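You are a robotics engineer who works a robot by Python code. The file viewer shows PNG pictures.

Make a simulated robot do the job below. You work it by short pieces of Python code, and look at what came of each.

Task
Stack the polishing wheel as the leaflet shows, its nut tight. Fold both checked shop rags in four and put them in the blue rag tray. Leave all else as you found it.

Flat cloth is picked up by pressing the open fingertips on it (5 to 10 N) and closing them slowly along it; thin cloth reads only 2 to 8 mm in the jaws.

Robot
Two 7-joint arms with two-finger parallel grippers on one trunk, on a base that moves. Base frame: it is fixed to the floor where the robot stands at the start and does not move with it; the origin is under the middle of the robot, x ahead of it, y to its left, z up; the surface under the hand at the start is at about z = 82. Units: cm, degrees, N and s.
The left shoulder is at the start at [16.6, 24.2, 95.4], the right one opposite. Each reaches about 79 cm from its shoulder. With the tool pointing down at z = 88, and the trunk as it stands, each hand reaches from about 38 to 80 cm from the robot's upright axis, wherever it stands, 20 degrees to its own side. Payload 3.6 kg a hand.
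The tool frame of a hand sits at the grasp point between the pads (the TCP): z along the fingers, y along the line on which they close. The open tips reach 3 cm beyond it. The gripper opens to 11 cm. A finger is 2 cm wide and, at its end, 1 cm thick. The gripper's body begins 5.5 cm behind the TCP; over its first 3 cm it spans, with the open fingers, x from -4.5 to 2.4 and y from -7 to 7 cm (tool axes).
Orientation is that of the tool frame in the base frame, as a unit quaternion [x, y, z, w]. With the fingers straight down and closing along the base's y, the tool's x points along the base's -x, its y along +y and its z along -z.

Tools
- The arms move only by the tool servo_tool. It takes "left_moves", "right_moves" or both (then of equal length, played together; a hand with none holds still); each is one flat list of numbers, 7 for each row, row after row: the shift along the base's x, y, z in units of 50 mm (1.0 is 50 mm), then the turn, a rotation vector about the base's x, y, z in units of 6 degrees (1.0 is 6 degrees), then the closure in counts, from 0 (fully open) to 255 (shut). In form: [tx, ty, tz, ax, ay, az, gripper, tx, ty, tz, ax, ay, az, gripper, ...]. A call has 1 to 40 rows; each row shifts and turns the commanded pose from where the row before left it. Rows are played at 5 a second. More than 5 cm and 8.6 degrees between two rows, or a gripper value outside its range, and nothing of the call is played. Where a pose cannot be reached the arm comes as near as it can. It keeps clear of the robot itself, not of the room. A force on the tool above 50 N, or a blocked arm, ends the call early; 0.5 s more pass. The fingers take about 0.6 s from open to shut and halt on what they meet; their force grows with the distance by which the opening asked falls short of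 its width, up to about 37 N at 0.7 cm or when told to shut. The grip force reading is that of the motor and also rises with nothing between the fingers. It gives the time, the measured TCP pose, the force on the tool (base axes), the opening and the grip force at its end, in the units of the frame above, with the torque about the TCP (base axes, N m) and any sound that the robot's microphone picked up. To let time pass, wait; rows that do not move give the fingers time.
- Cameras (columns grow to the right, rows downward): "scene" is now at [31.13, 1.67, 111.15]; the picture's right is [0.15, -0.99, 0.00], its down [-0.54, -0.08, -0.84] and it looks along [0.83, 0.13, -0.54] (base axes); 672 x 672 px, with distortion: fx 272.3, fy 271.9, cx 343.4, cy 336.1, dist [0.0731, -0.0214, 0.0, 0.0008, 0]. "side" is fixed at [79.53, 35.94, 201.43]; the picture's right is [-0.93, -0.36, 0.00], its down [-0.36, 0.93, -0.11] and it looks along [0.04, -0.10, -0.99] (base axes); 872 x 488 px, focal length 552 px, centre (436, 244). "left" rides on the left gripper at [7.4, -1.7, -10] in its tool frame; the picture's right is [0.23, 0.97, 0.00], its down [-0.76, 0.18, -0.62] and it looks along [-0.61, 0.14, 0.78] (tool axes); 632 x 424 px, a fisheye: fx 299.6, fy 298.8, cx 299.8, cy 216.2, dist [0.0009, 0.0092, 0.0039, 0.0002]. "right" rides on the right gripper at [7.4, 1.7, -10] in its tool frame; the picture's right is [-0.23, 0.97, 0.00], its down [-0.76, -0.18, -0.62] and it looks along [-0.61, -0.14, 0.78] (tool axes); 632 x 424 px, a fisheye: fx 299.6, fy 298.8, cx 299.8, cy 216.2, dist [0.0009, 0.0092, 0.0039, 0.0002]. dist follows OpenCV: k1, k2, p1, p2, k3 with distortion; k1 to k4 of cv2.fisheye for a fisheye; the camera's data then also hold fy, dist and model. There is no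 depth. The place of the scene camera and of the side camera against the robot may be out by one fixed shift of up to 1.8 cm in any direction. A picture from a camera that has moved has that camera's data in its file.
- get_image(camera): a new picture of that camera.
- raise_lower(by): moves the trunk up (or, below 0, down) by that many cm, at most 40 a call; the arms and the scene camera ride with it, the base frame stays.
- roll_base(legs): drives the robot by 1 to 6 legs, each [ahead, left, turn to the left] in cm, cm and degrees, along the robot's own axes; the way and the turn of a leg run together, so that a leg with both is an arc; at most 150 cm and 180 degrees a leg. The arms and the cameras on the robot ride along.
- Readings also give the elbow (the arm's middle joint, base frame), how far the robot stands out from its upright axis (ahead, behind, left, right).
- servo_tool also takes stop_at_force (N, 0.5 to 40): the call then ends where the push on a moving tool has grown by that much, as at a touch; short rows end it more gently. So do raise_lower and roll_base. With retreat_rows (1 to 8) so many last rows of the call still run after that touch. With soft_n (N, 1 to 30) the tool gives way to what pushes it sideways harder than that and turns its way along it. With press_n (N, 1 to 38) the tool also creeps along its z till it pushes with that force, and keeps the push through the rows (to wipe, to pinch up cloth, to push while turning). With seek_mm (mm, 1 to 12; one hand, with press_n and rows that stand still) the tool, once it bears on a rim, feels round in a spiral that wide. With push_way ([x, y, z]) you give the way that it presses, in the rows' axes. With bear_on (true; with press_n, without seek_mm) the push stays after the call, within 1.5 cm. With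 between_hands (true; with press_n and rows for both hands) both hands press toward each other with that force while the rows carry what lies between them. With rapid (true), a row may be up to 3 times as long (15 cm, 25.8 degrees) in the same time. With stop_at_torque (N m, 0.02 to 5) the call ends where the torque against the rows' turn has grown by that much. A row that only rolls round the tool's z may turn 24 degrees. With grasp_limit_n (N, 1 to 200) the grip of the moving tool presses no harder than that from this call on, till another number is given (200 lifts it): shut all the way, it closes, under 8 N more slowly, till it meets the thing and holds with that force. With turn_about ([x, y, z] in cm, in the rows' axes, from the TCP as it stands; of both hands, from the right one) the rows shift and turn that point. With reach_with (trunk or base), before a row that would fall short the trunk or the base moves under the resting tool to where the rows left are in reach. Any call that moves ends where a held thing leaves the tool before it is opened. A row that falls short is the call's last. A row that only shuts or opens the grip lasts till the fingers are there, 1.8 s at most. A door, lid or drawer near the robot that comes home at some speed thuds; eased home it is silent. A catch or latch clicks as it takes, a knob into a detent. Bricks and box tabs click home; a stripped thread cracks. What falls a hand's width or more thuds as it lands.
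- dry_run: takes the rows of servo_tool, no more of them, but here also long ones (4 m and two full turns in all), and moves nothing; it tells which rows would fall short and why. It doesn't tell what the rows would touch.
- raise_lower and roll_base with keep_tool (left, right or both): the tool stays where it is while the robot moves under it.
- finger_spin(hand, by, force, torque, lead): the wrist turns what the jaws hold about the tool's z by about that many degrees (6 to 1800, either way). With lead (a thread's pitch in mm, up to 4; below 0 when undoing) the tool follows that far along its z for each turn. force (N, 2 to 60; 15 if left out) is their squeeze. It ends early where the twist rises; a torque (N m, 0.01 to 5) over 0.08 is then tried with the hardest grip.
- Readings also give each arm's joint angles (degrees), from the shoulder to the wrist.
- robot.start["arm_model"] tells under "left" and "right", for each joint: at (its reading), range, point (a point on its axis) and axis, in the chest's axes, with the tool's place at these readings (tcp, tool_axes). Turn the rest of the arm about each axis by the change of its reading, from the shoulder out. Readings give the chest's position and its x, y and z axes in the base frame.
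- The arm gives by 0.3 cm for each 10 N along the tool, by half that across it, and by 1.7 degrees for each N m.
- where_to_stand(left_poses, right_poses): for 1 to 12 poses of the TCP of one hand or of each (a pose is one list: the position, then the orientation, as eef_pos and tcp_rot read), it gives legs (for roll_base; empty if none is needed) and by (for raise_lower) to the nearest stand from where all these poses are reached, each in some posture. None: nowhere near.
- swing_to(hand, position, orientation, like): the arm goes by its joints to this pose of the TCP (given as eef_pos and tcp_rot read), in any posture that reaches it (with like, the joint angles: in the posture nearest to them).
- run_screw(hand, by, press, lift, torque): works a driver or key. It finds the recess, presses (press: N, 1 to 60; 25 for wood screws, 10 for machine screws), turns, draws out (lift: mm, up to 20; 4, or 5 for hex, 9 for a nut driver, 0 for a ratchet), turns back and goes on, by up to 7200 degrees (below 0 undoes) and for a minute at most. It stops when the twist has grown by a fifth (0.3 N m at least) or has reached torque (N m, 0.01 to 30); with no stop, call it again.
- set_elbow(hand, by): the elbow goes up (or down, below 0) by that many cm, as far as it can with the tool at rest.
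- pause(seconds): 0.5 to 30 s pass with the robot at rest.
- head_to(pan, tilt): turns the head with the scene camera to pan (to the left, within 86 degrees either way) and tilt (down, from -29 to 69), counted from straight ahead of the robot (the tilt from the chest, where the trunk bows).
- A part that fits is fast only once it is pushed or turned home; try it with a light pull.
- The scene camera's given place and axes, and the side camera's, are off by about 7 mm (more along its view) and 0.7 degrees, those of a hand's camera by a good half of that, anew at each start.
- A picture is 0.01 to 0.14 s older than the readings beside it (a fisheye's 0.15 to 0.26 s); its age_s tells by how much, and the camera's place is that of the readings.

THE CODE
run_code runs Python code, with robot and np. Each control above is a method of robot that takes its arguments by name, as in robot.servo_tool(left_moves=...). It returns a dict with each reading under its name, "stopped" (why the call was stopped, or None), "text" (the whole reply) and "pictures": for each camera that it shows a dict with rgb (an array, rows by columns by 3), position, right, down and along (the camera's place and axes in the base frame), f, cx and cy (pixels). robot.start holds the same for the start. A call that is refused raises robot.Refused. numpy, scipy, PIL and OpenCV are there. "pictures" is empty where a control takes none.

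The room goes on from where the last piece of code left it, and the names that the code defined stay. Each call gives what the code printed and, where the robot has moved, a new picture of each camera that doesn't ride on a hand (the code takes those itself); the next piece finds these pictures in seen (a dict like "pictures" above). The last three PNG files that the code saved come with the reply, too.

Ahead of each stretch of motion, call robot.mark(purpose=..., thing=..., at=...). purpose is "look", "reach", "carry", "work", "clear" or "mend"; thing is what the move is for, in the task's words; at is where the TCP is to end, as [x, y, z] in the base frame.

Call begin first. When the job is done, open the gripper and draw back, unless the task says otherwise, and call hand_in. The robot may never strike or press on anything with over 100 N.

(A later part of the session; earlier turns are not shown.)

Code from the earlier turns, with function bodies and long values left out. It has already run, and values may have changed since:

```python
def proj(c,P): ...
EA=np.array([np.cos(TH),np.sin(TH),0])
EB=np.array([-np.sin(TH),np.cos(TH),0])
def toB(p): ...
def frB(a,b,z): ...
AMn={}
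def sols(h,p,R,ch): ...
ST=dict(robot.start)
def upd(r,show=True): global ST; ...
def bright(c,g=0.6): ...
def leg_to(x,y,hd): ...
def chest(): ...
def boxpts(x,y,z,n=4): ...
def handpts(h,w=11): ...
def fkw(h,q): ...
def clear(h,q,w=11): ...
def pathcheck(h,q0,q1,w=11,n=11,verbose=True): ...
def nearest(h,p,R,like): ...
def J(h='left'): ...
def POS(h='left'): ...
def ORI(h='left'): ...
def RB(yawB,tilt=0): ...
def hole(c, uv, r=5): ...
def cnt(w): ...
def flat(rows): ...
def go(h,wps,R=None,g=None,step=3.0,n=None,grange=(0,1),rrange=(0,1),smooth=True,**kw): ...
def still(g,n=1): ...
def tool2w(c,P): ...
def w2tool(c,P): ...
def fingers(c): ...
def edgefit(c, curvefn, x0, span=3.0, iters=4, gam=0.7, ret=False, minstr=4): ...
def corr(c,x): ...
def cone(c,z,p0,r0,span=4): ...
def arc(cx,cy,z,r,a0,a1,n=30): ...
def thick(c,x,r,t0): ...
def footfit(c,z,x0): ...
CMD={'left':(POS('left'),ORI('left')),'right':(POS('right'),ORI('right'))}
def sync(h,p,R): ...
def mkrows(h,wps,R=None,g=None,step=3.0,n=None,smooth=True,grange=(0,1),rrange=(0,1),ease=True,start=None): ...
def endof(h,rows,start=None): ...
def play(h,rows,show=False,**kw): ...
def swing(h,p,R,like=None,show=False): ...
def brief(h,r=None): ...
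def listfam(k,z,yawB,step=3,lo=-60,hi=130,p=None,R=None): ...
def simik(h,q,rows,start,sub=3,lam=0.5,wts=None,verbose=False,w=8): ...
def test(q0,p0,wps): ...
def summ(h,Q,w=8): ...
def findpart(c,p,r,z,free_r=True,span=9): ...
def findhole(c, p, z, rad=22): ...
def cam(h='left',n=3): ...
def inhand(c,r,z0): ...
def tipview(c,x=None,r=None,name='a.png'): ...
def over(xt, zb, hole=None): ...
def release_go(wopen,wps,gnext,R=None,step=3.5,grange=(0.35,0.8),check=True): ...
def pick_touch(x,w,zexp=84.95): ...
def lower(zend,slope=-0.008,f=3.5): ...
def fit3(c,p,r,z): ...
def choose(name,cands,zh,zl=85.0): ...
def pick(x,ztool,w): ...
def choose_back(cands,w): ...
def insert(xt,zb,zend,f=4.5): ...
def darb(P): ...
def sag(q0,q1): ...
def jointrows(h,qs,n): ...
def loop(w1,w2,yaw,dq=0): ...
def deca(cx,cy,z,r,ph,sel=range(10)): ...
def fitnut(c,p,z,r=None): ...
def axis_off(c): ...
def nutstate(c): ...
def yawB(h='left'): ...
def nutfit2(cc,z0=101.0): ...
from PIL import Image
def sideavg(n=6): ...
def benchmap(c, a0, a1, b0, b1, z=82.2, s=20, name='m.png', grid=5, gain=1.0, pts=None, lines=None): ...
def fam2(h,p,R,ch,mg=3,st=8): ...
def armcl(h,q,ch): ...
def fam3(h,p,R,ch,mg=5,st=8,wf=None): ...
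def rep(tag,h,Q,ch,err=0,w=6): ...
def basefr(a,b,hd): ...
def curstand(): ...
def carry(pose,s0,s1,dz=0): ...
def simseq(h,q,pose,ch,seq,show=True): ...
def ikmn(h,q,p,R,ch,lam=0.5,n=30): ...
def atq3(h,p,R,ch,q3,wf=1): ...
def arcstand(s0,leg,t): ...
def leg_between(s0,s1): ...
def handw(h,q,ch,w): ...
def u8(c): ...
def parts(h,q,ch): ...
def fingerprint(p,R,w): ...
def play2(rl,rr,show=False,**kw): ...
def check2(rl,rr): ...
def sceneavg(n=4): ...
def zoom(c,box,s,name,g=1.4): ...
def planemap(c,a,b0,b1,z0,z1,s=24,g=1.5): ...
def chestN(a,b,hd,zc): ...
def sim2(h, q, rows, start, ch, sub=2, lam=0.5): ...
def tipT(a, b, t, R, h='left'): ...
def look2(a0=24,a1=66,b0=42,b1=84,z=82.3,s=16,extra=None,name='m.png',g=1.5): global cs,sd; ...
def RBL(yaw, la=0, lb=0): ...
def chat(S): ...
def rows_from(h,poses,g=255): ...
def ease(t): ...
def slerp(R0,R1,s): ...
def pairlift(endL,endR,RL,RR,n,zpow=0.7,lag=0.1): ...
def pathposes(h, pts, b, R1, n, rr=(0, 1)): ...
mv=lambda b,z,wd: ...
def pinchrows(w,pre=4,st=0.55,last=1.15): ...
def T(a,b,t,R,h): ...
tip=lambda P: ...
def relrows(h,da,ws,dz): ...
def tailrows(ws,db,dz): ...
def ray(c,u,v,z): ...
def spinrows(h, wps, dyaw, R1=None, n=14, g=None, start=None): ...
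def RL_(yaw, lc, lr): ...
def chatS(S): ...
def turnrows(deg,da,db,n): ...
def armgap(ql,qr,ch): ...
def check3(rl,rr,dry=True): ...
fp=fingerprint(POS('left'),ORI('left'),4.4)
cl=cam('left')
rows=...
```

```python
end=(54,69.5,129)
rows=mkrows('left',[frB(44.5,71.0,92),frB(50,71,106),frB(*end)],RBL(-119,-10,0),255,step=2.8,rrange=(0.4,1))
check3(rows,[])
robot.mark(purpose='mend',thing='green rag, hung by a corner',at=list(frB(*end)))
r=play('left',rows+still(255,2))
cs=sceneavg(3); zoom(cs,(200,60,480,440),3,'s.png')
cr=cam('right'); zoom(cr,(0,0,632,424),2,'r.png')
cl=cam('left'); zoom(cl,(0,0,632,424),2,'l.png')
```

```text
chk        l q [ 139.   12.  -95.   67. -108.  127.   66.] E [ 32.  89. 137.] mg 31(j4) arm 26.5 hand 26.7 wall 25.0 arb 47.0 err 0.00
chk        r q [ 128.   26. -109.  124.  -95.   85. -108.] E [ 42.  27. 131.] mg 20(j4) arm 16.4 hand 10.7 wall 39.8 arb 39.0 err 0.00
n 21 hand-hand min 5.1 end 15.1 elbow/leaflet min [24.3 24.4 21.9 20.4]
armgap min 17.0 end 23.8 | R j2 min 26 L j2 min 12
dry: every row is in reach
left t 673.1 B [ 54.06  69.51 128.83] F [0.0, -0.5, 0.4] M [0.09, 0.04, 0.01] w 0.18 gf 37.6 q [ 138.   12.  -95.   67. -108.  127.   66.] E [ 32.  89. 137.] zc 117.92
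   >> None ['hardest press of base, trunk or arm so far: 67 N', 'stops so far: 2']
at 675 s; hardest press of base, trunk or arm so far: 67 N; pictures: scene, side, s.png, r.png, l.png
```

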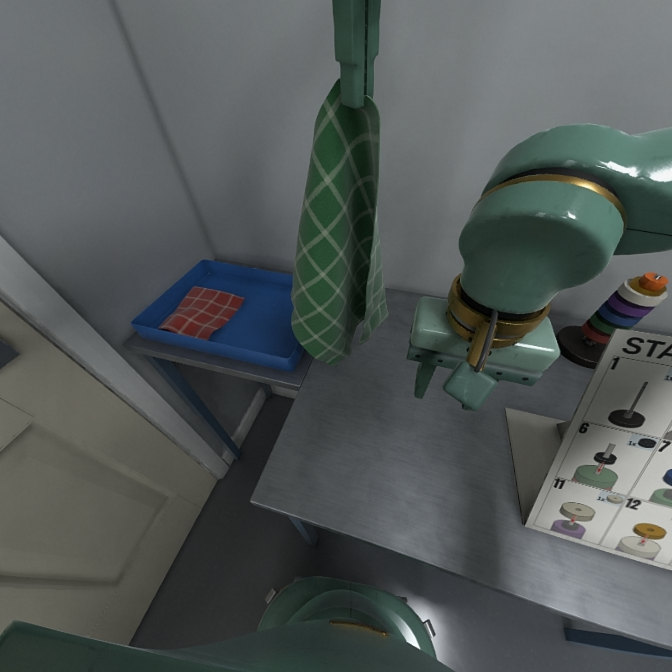

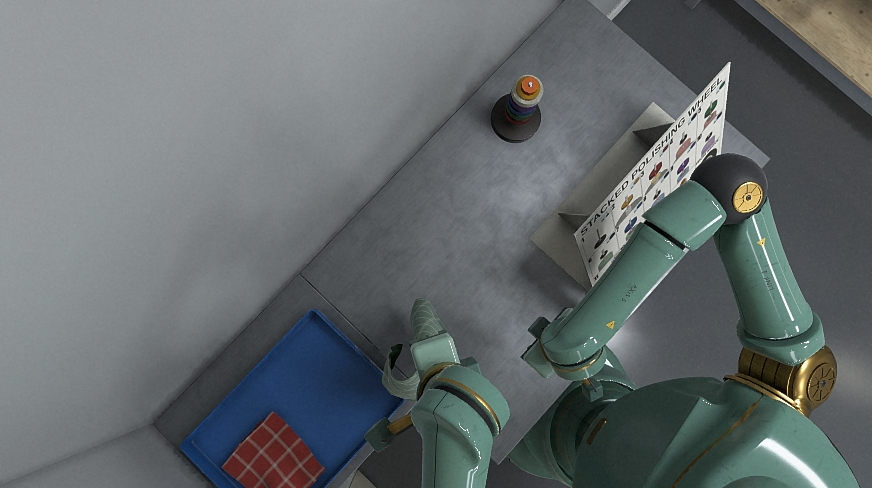

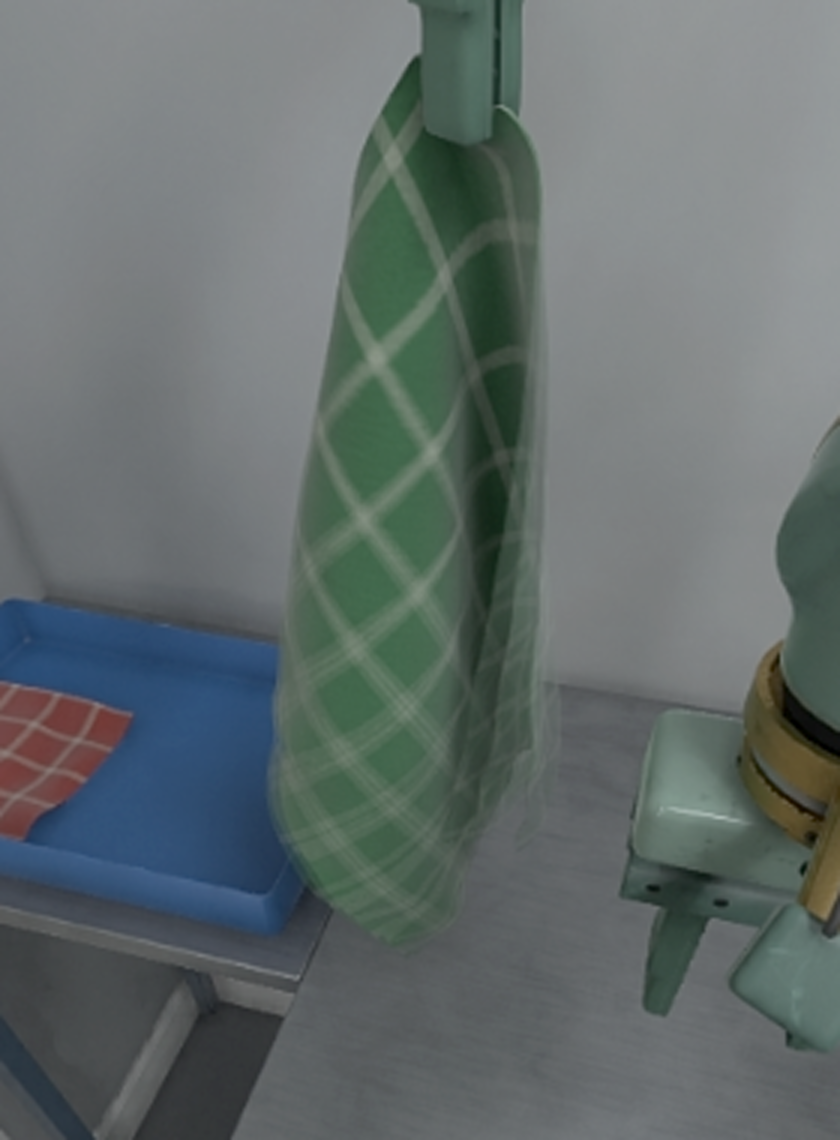

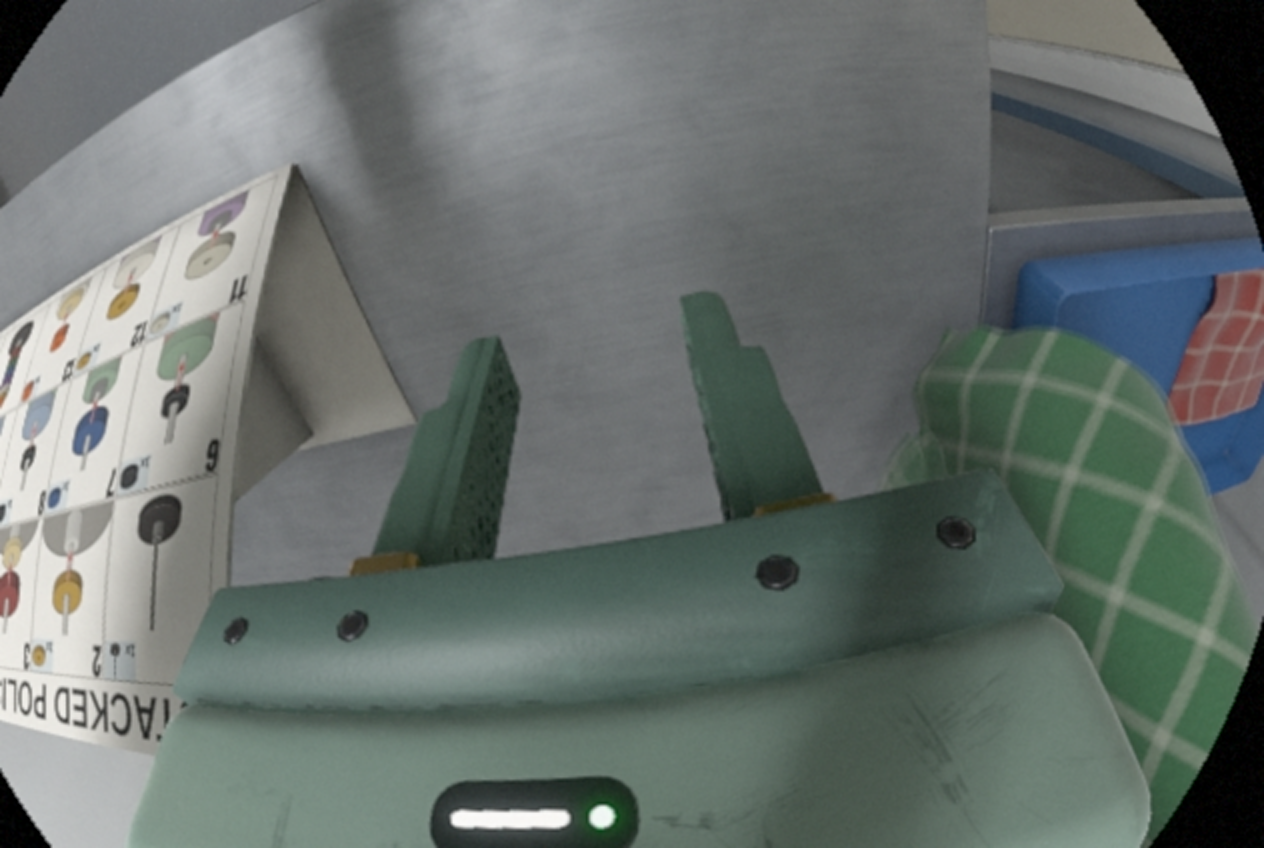

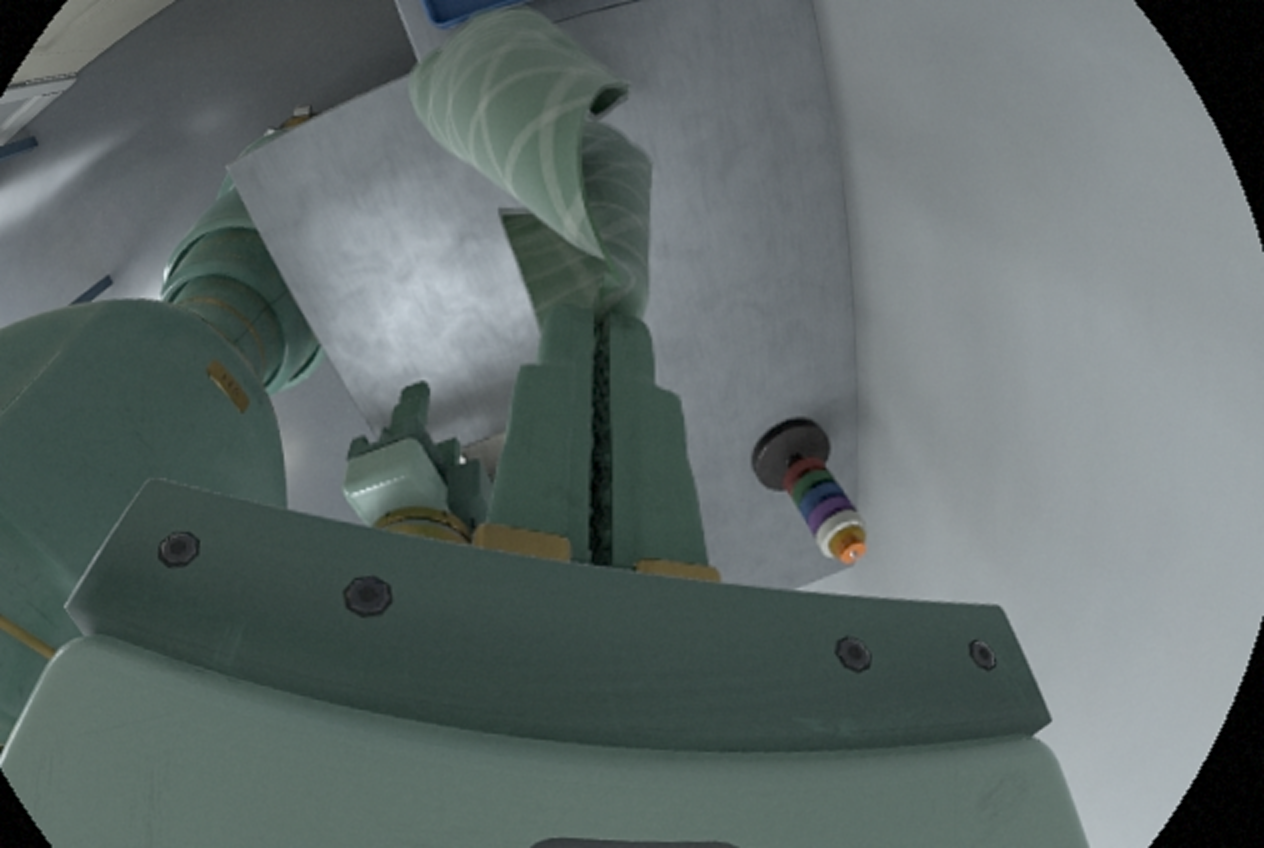

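```python
r=upd(robot.pause(seconds=4),False)
cs=sceneavg(3); zoom(cs,(250,60,430,400),3,'s.png')
sd=sideavg(4); a=zoom(sd,(360,280,500,420),6,None)
cl=cam('left'); b=zoom(cl,(190,0,400,210),4,None)
Image.fromarray(np.hstack([a,b])).save('l.png')
cr=cam('right'); zoom(cr,(380,100,632,424),3,'r.png')
```

```text
at 681 s; hardest press of base, trunk or arm so far: 67 N; pictures: scene, side, s.png, l.png, r.png
```

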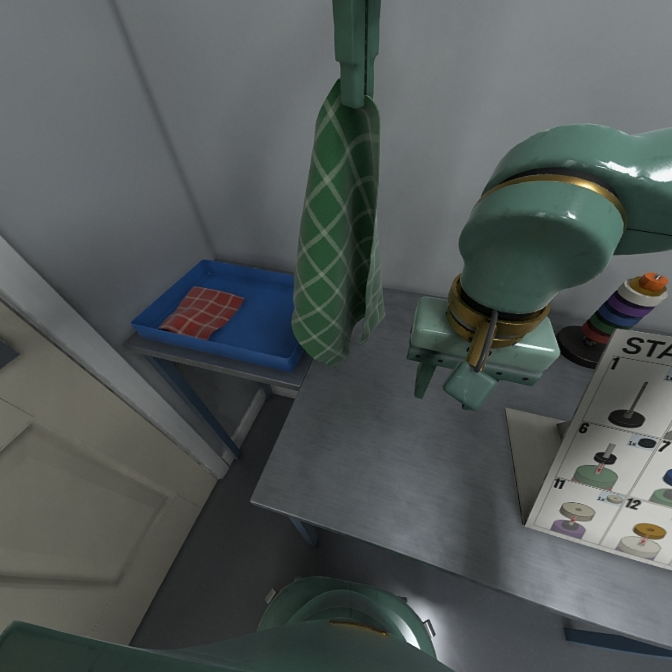

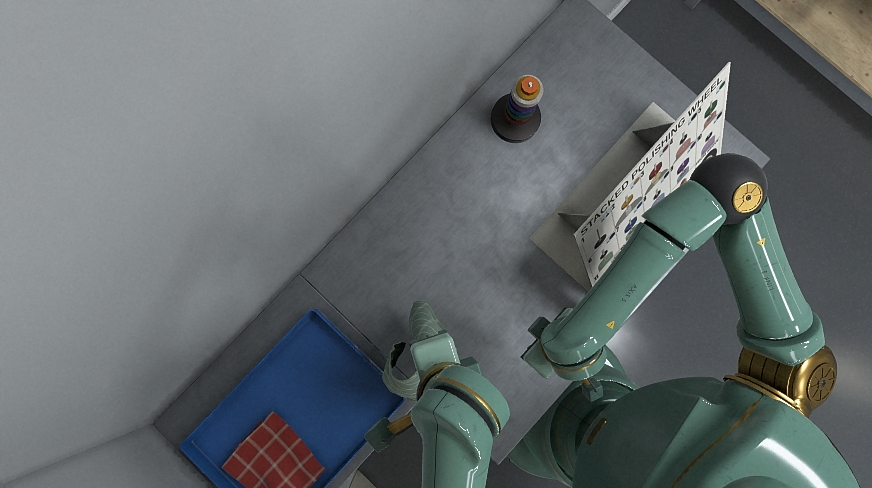

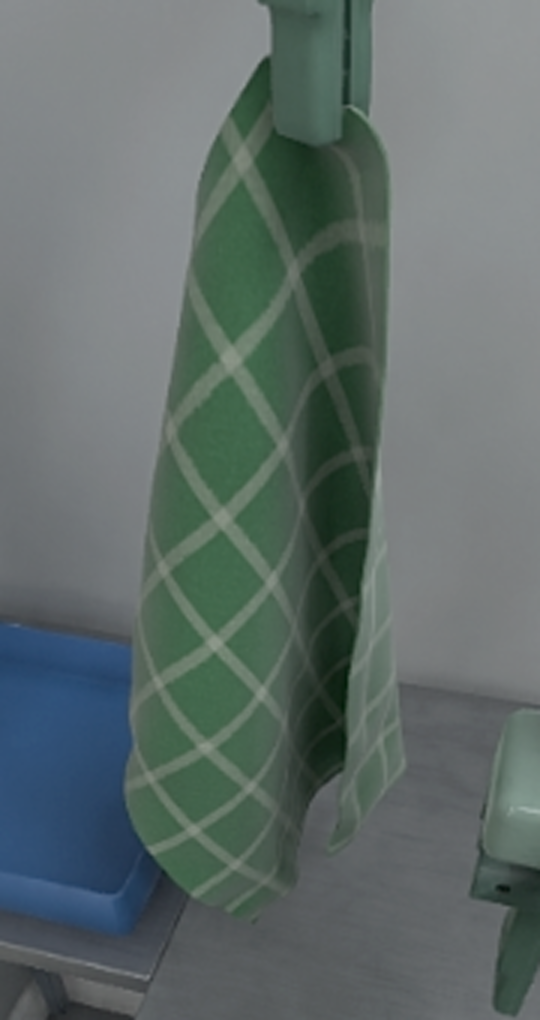

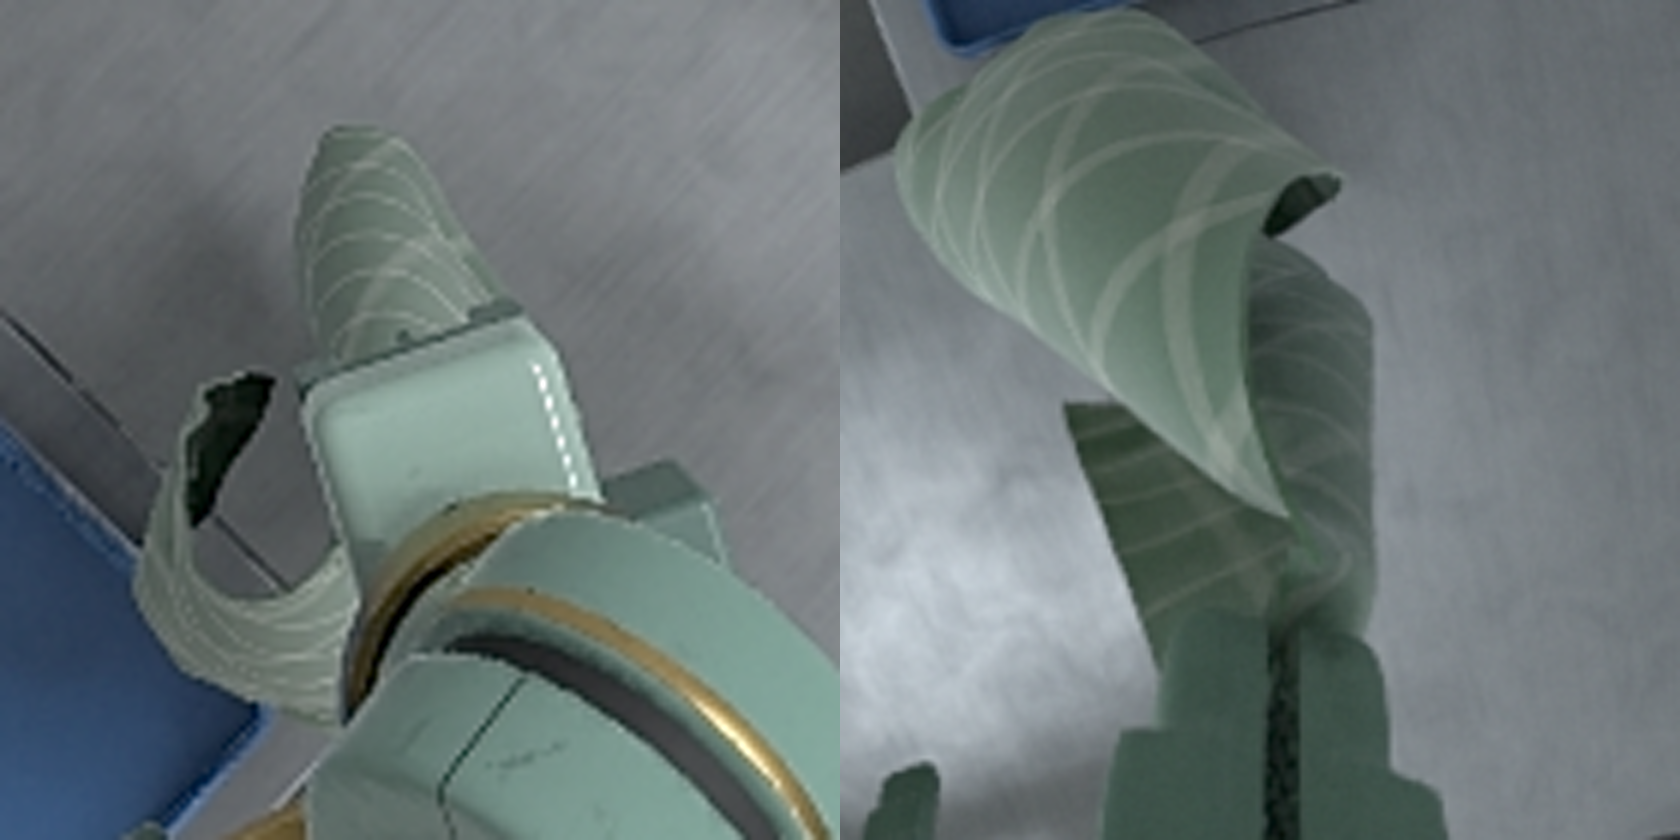

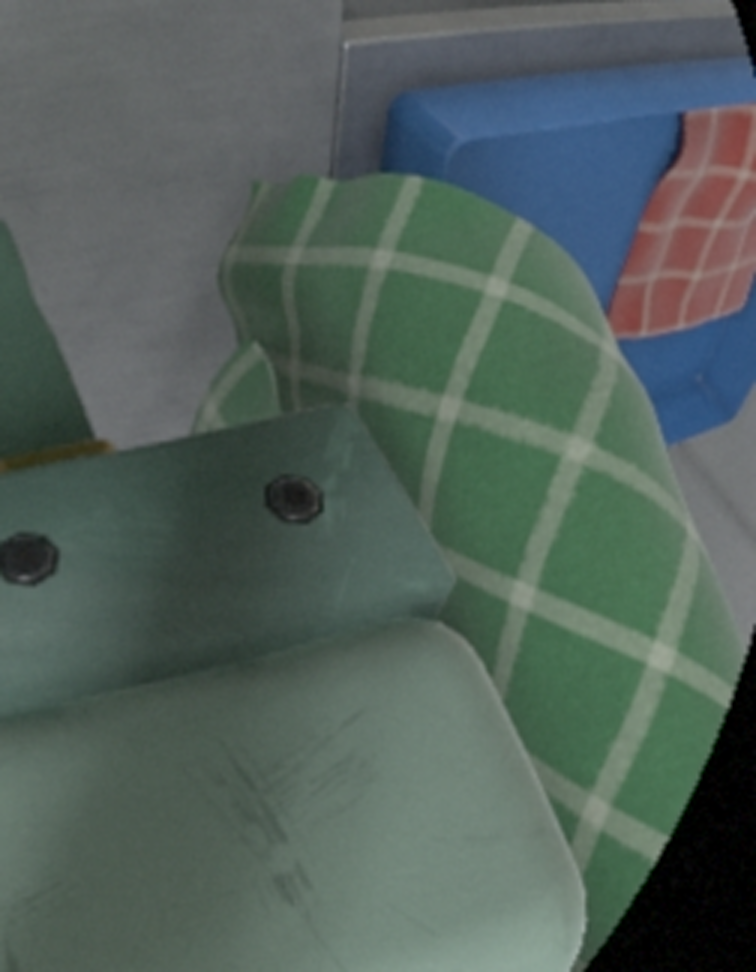

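```python
from scipy.optimize import least_squares
def tri2(obs,x0=(54,68,100)):
    f=lambda x: np.concatenate([proj(c,frB(*x))[0]-np.array(uv) for c,uv in obs])
    s=least_squares(f,x0); return s.x.round(1), s.fun.round(1)
print('A',tri2([(cs,(360,345)),(cl,(245.75,100.75)),(cr,(465,214))]))
print('bottom',tri2([(cs,(335,366.7)),(cr,(464,160.7))]))
print('B1',tri2([(cl,(297,58.75)),(sd,(405.8,343))]))
print('B2',tri2([(cl,(315.5,45)),(sd,(405.8,343))]))
print('A outer',tri2([(cs,(385.5,316)),(sd,(417,301.5))]))
print('cams',toB(cs['position']),toB(cl['position']),toB(cr['position']),toB(sd['position']), toB(tip((POS('left'),ORI('left')))))
ims=[benchmap(u8(k),42,72,55,85,z=z,s=20,gain=1.5,name=None) for k,z in((sd,96),(cl,96))]
Image.fromarray(np.hstack(ims)).save('m.png')
Image.fromarray(planemap(cs,53,58,82,82,130,s=20)).save('s.png')
```

```text
A (array([50.9, 66.8, 95.8]), array([-3.3,  0.9, -0.8,  0.3, -1.5,  1.5]))
bottom (array([51. , 70.9, 87.4]), array([-0.4,  2.5,  0.3,  1.4]))
B1 (array([ 58.6,  71.5, 104.6]), array([-0.5,  0.5, -1.1, -0.3]))
B2 (array([ 60. ,  72.3, 107.1]), array([ -4.3,   5.6, -11.3,  -1.6]))
A outer (array([62.3, 64.3, 93.1]), array([-4.2, -0.7,  2.6, -3.2]))
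cams [ 21.67  61.31 131.21] [ 54.61  76.38 138.27] [ 33.67  56.2  114.05] [ 58.99  63.11 201.43] [ 54.56  69.52 125.85]
at 681 s; hardest press of base, trunk or arm so far: 67 N; pictures: m.png, s.png
```

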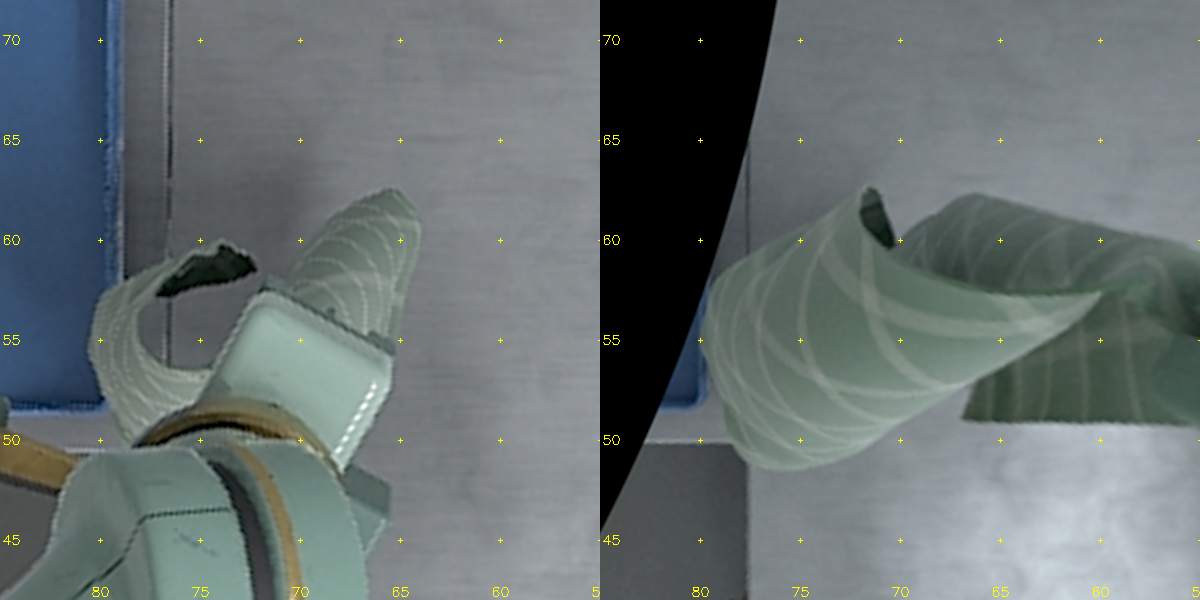

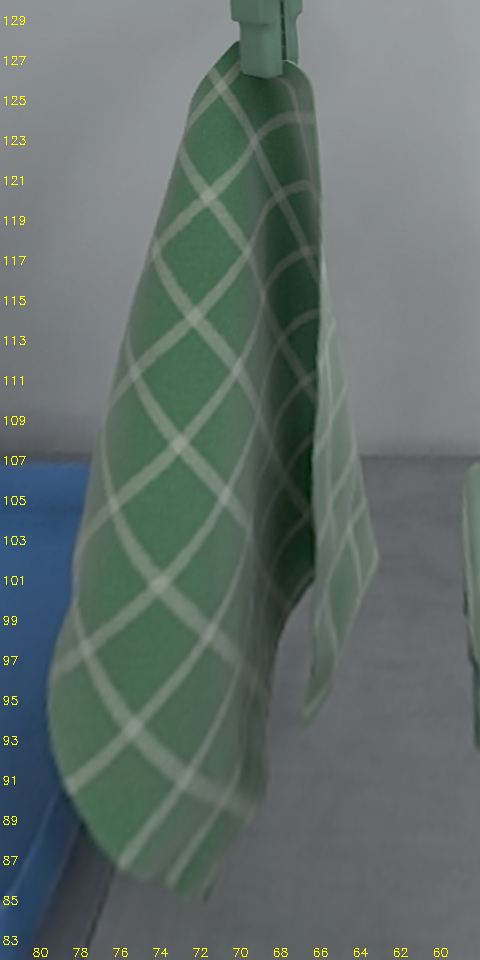

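```python
print(AMn['right']['rng'].T)
S1=(-1.4,58.0,6.8); S0=curstand()
ch1=chatS(S1)
L1=carry(CMD['left'],S0,S1); R1=carry(CMD['right'],S0,S1)
print(toB(L1[0]),toB(R1[0]))
def Rgrab(h,tau): return RB(h-180,-(90-tau))
offA=np.array([50.9-54.56,66.7-69.52]); 
for (la,lb,lz) in [(46,73,133)]:
  for h in (55,70,85):
    rot=np.radians(h+11); c,s=np.cos(rot),np.sin(rot)
    A=np.array([la+0.5+c*offA[0]-s*offA[1],lb+s*offA[0]+c*offA[1],lz-33])
    RLn=RBL(-119+h+11,-10,0)
    rl=mkrows('left',[frB(la,lb,lz)],RLn,255,start=L1,n=24)
    QL,eL,e1=sim2('left',J('left'),rl,L1,ch1); rep('L h%d'%h,'left',QL,ch1,e1)
    for tau in (25,40):
        Rg=Rgrab(h,tau); z=Rg.as_matrix()[:,2]
        H=np.cos(np.radians(h))*np.array(EA)+np.sin(np.radians(h))*np.array(EB)
        tp=frB(*A)+1.9*H+[0,0,0.3]; P=tp-3*z; Ppre=P-7*H
        rr=mkrows('right',[Ppre],Rg,cnt(4.4),start=R1,n=24)
        QR,eR,e2=sim2('right',J('right'),rr,R1,ch1); rep(' R tau%d'%tau,'right',QR,ch1,e2)
        rr2=mkrows('right',[P],Rg,cnt(4.4),start=eR); QR2,eR2,e2=sim2('right',QR[-1],rr2,eR,ch1); rep('   in','right',QR2,ch1,e2)
        print('     A',A.round(1),'pre',toB(Ppre),'parts',np.min([parts('right',q,ch1) for q in np.vstack([QR,QR2])],0),'gap %.1f'%armgap(QL[-1],QR2[-1],ch1),'j2min',QR[:,1].min().round())
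```

```text
[[ -66.  -23. -147.    2. -164. -164. -172.]
 [ 170.  147.  147.  144.  164.  164.  172.]]
[ 48.26  69.81 129.  ] [ 35.24  54.8  103.96]
L h55      l q [ 142.   16.  -92.   67. -113.  137.  124.] E [ 25.  92. 138.] mg 27(j6) arm 44.5 hand 33.7 wall 30.7 arb 55.3 err 0.00
 R tau25   r q [  58.   92.  -83.  143. -163.   32.   65.] E [ 14.   4. 117.] mg 1(j4) arm 7.6 hand 0.6 wall 35.5 arb 29.0 err 24.57
   in      r q [ 105.   78. -136.  130.  -49.  -14.  -57.] E [ 21.   6. 116.] mg 5(j3) arm 5.3 hand 0.0 wall 36.6 arb 27.9 err 0.40
     A [ 47.6  68.5 100. ] pre [ 43.1   62.1  101.57] parts [13.8 13.8 12.1 11.3] gap 59.1 j2min 27.0
 R tau40   r q [  94.   38.  -92.  131. -155.   66.   40.] E [ 37.  22. 115.] mg 9(j5) arm 9.1 hand 12.6 wall 36.5 arb 39.7 err 0.00
   in      r q [  94.   27.  -91.  116. -151.   63.   37.] E [ 39.  27. 115.] mg 10(j5) arm 6.7 hand 14.0 wall 32.4 arb 40.8 err 0.00
     A [ 47.6  68.5 100. ] pre [ 43.34  62.45 102.23] parts [13.3 13.3 11.2 11.2] gap 32.1 j2min 27.0
L h70      l q [ 141.   16.  -91.   67. -115.  138.  138.] E [ 25.  92. 138.] mg 26(j6) arm 44.5 hand 33.7 wall 30.7 arb 55.3 err 0.00
 R tau25   r q [  80.   47.  -84.  123. -138.   32.   19.] E [ 34.  17. 110.] mg 21(j4) arm 5.0 hand 7.1 wall 33.8 arb 35.2 err 0.00
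   in      r q [  81.   34.  -84.  112. -141.   35.   21.] E [ 37.  24. 109.] mg 23(j5) arm 4.1 hand 8.8 wall 31.4 arb 36.3 err 0.00
     A [ 48.7  68.9 100. ] pre [ 46.04  61.6  101.57] parts [12.5 12.5  8.8  8.1] gap 37.8 j2min 27.0
 R tau40   r q [  98.   41.  -95.  120. -125.   45.   15.] E [ 36.  20. 117.] mg 21(j4) arm 7.7 hand 9.9 wall 33.4 arb 36.5 err 0.00
   in      r q [  98.   28.  -94.  108. -125.   45.   15.] E [ 39.  26. 117.] mg 27(j4) arm 6.4 hand 11.4 wall 31.0 arb 37.5 err 0.00
     A [ 48.7  68.9 100. ] pre [ 46.18  61.99 102.23] parts [14.2 14.2 10.9 10.4] gap 32.4 j2min 27.0
L h85      l q [ 140.   16.  -89.   67. -117.  139.  153.] E [ 25.  92. 138.] mg 19(j7) arm 44.5 hand 33.7 wall 30.7 arb 55.3 err 0.00
 R tau25   r q [ 89.  44. -93. 107. -70.  26. -46.] E [ 35.  19. 113.] mg 21(j4) arm 0.6 hand 5.6 wall 29.6 arb 31.2 err 0.00
   in      r q [ 93.  31. -97.  99. -75.  21. -36.] E [ 38.  25. 114.] mg 39(j4) arm 1.2 hand 7.9 wall 29.0 arb 32.6 err 0.00
     A [ 49.7  69.7 100. ] pre [ 49.01  61.87 101.57] parts [13.6 13.6  8.1  4.8] gap 38.0 j2min 27.0
 R tau40   r q [100.  39. -97. 105. -87.  41. -30.] E [ 37.  21. 118.] mg 21(j4) arm 4.5 hand 7.8 wall 29.5 arb 33.9 err 0.00
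   in      r q [100.  26. -97.  97. -89.  39. -24.] E [ 39.  27. 118.] mg 41(j4) arm 4.8 hand 9.8 wall 28.9 arb 35.3 err 0.00
     A [ 49.7  69.7 100. ] pre [ 49.04  62.28 102.23] parts [14.7 14.7 10.4  8.4] gap 32.7 j2min 27.0
at 681 s; hardest press of base, trunk or arm so far: 67 N; pictures: none, as the robot has not moved
```

```python
def chain(S1,Lpos,h,tau,a0=32,bR=47.3,sp=29.8,lean=18,q0=None):
    ch1=chatS(S1); L1=carry(CMD['left'],S0,S1); R1=carry(CMD['right'],S0,S1)
    la,lb,lz=Lpos
    rot=np.radians(h+11); c,s=np.cos(rot),np.sin(rot)
    A=np.array([la+0.5+c*offA[0]-s*offA[1],lb+s*offA[0]+c*offA[1],lz-33])
    RLn=RBL(-119+h+11,-10,0); Rg=Rgrab(h,tau); z=Rg.as_matrix()[:,2]
    H=np.cos(np.radians(h))*np.array(EA)+np.sin(np.radians(h))*np.array(EB)
    tp=frB(*A)+1.9*H+[0,0,0.3]; P=tp-3*z; Ppre=P-7*H
    st={'left':(J('left'),L1),'right':(J('right'),R1)}
    def step(tag,tl,tr,n):
        out={}
        for hh,t in(('left',tl),('right',tr)):
            q,ps=st[hh]; t=t or ([ps[0]],ps[1])
            rows=mkrows(hh,t[0],t[1],255,start=ps,n=n); Q,e,err=sim2(hh,q,rows,ps,ch1); st[hh]=(Q[-1],e); out[hh]=Q; rep(tag,hh,Q,ch1,err)
        print('      parts',np.min([parts('right',q,ch1) for q in out['right']],0),'gap %.1f'%min(armgap(a,b,ch1) for a,b in zip(out['left'],out['right'])),'Rj2',out['right'][:,1].min().round(),'Lj2',out['left'][:,1].min().round())
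    step('pre',([frB(*Lpos)],RLn),([Ppre],Rg),24)
    step('in',None,([P],Rg),4)
    RLh=RBL(-90,0,lean); RRh=RBL(-90,0,lean)
    step('hang',([tipT(a0,bR+sp,31,RLh)],RLh),([tipT(a0,bR,31,RRh,'right')],RRh),16)
    pts=[(3.3,26),(8,24.2),(14,21),(19.5,17.3),(23,14.3)]
    step('lay',([tipT(a0+x,bR+sp,t,RLh) for x,t in pts],RLh),([tipT(a0+x,bR,t,RRh,'right') for x,t in pts],RRh),14)
    pts=[(19,12),(12,7),(6,2)]
    step('back',([tipT(a0+x,bR+sp,t,RLh) for x,t in pts],RLh),([tipT(a0+x,bR,t,RRh,'right') for x,t in pts],RRh),12)
chain((-1.4,58,6.8),(44,74,136),62,35)
```

```text
pre        l q [ 146.   17.  -94.   66. -114.  142.  126.] E [ 23.  92. 140.] mg 22(j6) arm 44.6 hand 33.7 wall 30.8 arb 55.3 err 0.00
pre        r q [  95.   40.  -89.  132. -149.   57.   36.] E [ 36.  20. 116.] mg 12(j4) arm 9.8 hand 13.1 wall 37.2 arb 40.2 err 0.00
      parts [16.  16.  14.3 14.3] gap 23.8 Rj2 27.0 Lj2 12.0
in         l q [ 146.   17.  -94.   66. -114.  142.  126.] E [ 23.  92. 140.] mg 22(j6) arm 52.9 hand 40.4 wall 35.5 arb 65.0 err 0.00
in         r q [  95.   28.  -89.  118. -147.   56.   35.] E [ 39.  26. 116.] mg 15(j4) arm 7.4 hand 14.2 wall 33.9 arb 41.1 err 0.00
      parts [13.7 13.7 11.9 11.9] gap 34.2 Rj2 28.0 Lj2 17.0
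hang       l q [111.  52. -70. 125. -97. 113. 125.] E [ 21. 108. 123.] mg 19(j4) arm 48.9 hand 39.8 wall 35.8 arb 65.0 err 0.00
hang       r q [ 144.   28. -102.  122.  -91.  121.  -39.] E [ 31.  25. 138.] mg 21(j5) arm 8.3 hand 15.9 wall 34.4 arb 43.1 err 0.00
      parts [14.5 14.5 12.8 12.8] gap 24.8 Rj2 28.0 Lj2 19.0
lay        l q [  96.   28.  -86.   72. -109.   97.   96.] E [ 30.  99. 116.] mg 19(j4) arm 40.2 hand 36.7 wall 23.3 arb 54.3 err 0.00
lay        r q [ 118.   17. -122.   80. -107.  103.  -61.] E [ 39.  32. 126.] mg 21(j4) arm 10.5 hand 6.9 wall 23.3 arb 26.4 err 0.00
      parts [21.4 21.4 16.6 14.5] gap 28.5 Rj2 17.0 Lj2 28.0
back       l q [  77.   49.  -88.  115. -122.   80.  125.] E [ 21. 107. 109.] mg 29(j4) arm 39.4 hand 36.8 wall 24.2 arb 54.5 err 0.00
back       r q [ 106.   23. -122.  116. -122.   94.  -19.] E [ 40.  29. 120.] mg 25(j3) arm 6.7 hand 6.9 wall 24.2 arb 26.9 err 0.00
      parts [15.6 15.6 11.2 10.8] gap 28.5 Rj2 18.0 Lj2 30.0
at 681 s; hardest press of base, trunk or arm so far: 67 N; pictures: none, as the robot has not moved
```

```python
S1=(-1.4,58.0,6.8)
leg=leg_between(curstand(),S1); print(leg)
robot.mark(purpose='mend',thing='green rag, room for the right arm',at=list(carry(CMD['left'],curstand(),S1)[0]))
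r=upd(robot.roll_base(legs=[leg]),False); print(r['stopped'],curstand())
for h in('left','right'): CMD[h]=(POS(h),ORI(h)); brief(h)
hh,tau=64,35; Lpos=(44,74,136)
rot=np.radians(hh+11); c,s=np.cos(rot),np.sin(rot)
A=np.array([Lpos[0]+0.5+c*offA[0]-s*offA[1],Lpos[1]+s*offA[0]+c*offA[1],Lpos[2]-33])
RLn=RBL(-119+hh+11,-10,0); Rg=Rgrab(hh,tau); z=Rg.as_matrix()[:,2]
H=np.cos(np.radians(hh))*np.array(EA)+np.sin(np.radians(hh))*np.array(EB)
tp=frB(*A)+1.9*H+[0,0,0.3]; P=tp-3*z; Ppre=P-8*H
rl=mkrows('left',[frB(*Lpos)],RLn,255,n=26); rr=mkrows('right',[Ppre],Rg,cnt(4.0),n=26)
print(A,toB(Ppre)); check3(rl,rr)
```

```text
[-5.7, 1.0, 0.0]
None (np.float64(-1.3296628764590839), np.float64(58.32284712387562), 6.799999999999999)
left t 682.1 B [ 48.41  69.87 128.74] F [0.1, -0.3, 0.4] M [0.07, 0.05, 0.01] w 0.18 gf 36.8 q [ 138.   12.  -95.   67. -108.  127.   66.] E [ 27.  90. 137.] zc 117.92
right t 682.1 B [ 35.38  54.87 103.94] F [0.7, 0.3, 0.2] M [-0.06, 0.08, -0.01] w 4.43 gf 0.0 q [ 128.   26. -109.  124.  -95.   85. -108.] E [ 36.  27. 131.] zc 117.92
[ 46.28  69.73 103.  ] [ 42.53  62.04 105.02]
chk        l q [ 146.   17.  -93.   66. -114.  142.  128.] E [ 23.  92. 140.] mg 22(j6) arm 44.4 hand 33.6 wall 30.6 arb 55.2 err 0.00
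chk        r q [  95.   43.  -90.  132. -145.   54.   33.] E [ 36.  19. 116.] mg 12(j4) arm 10.2 hand 12.2 wall 37.3 arb 39.5 err 0.00
n 26 hand-hand min 14.9 end 18.7 elbow/leaflet min [16.7 16.7 14.7 14.7]
armgap min 23.8 end 38.8 | R j2 min 27 L j2 min 12
dry: every row is in reach
at 683 s; hardest press of base, trunk or arm so far: 67 N; pictures: scene, side
```

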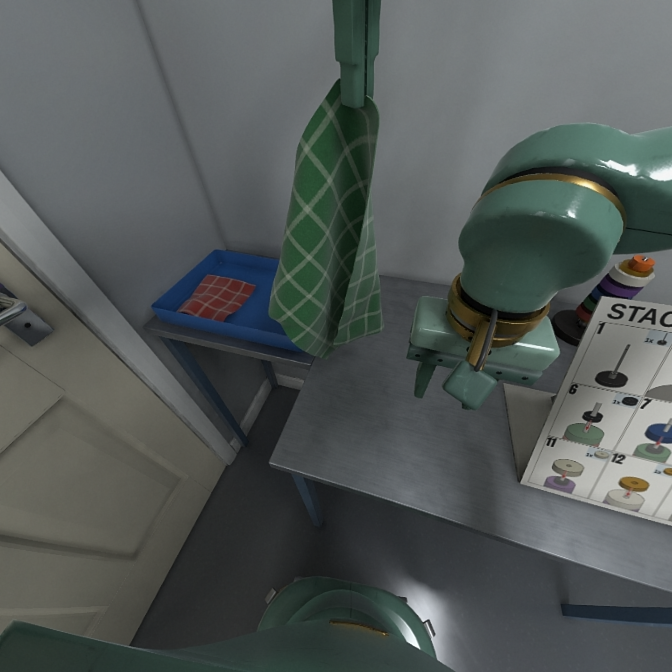

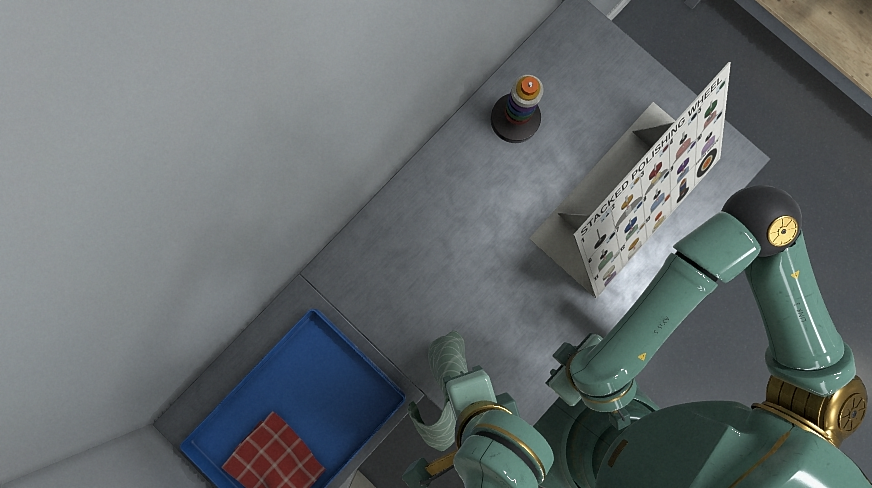

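```python
robot.mark(purpose='reach',thing='green rag, second corner',at=list(P))
ch=chest(); QR=sim2('right',J('right'),rr,CMD['right'],ch)[0]
k=15
r=play2(rl[:k],rr[:k]); dq=np.abs(J('right')-QR[k-1]).max(); print('dq',dq,parts('right',J('right'),chest()))
if dq<8 and not r['stopped']:
    r=play2(rl[k:],rr[k:]); print(parts('right',J('right'),chest()))
    upd(robot.pause(seconds=4),False)
cs=sceneavg(3); zoom(cs,(200,0,520,400),3,'s.png')
cr=cam('right'); zoom(cr,(0,0,632,424),2,'r.png')
cl=cam('left'); zoom(cl,(0,0,632,424),2,'l.png')
```

```text
left t 686.2 B [ 45.71  72.28 133.12] F [0.3, -0.3, 0.3] M [0.06, 0.05, -0.04] w 0.18 gf 37.3 q [ 143.   15.  -94.   67. -110.  135.  104.] E [ 24.  91. 139.] zc 117.88
right t 686.2 B [ 39.58  59.12 104.63] F [0.4, 0.4, 0.3] M [-0.08, 0.03, 0.02] w 4.14 gf 0.0 q [110.  43. -98. 124. -97.  56. -42.] E [ 36.  19. 122.] zc 117.88
   >> None ['hardest press of base, trunk or arm so far: 67 N', 'stops so far: 2']
dq 0.387212639898749 [20.5 20.5 17.7 16.5]
left t 688.9 B [ 43.87  74.   136.04] F [0.1, -0.5, 0.3] M [0.08, 0.04, -0.03] w 0.18 gf 37.3 q [ 147.   17.  -94.   66. -113.  142.  128.] E [ 23.  92. 140.] zc 117.88
right t 688.9 B [ 42.47  62.03 105.06] F [0.4, 0.5, 0.5] M [-0.09, 0.06, 0.02] w 4.14 gf 0.0 q [  95.   43.  -90.  132. -144.   54.   33.] E [ 36.  19. 116.] zc 117.88
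   >> None ['hardest press of base, trunk or arm so far: 67 N', 'stops so far: 2']
[16.7 16.7 14.7 14.7]
at 693 s; hardest press of base, trunk or arm so far: 67 N; pictures: scene, side, s.png, r.png, l.png
```

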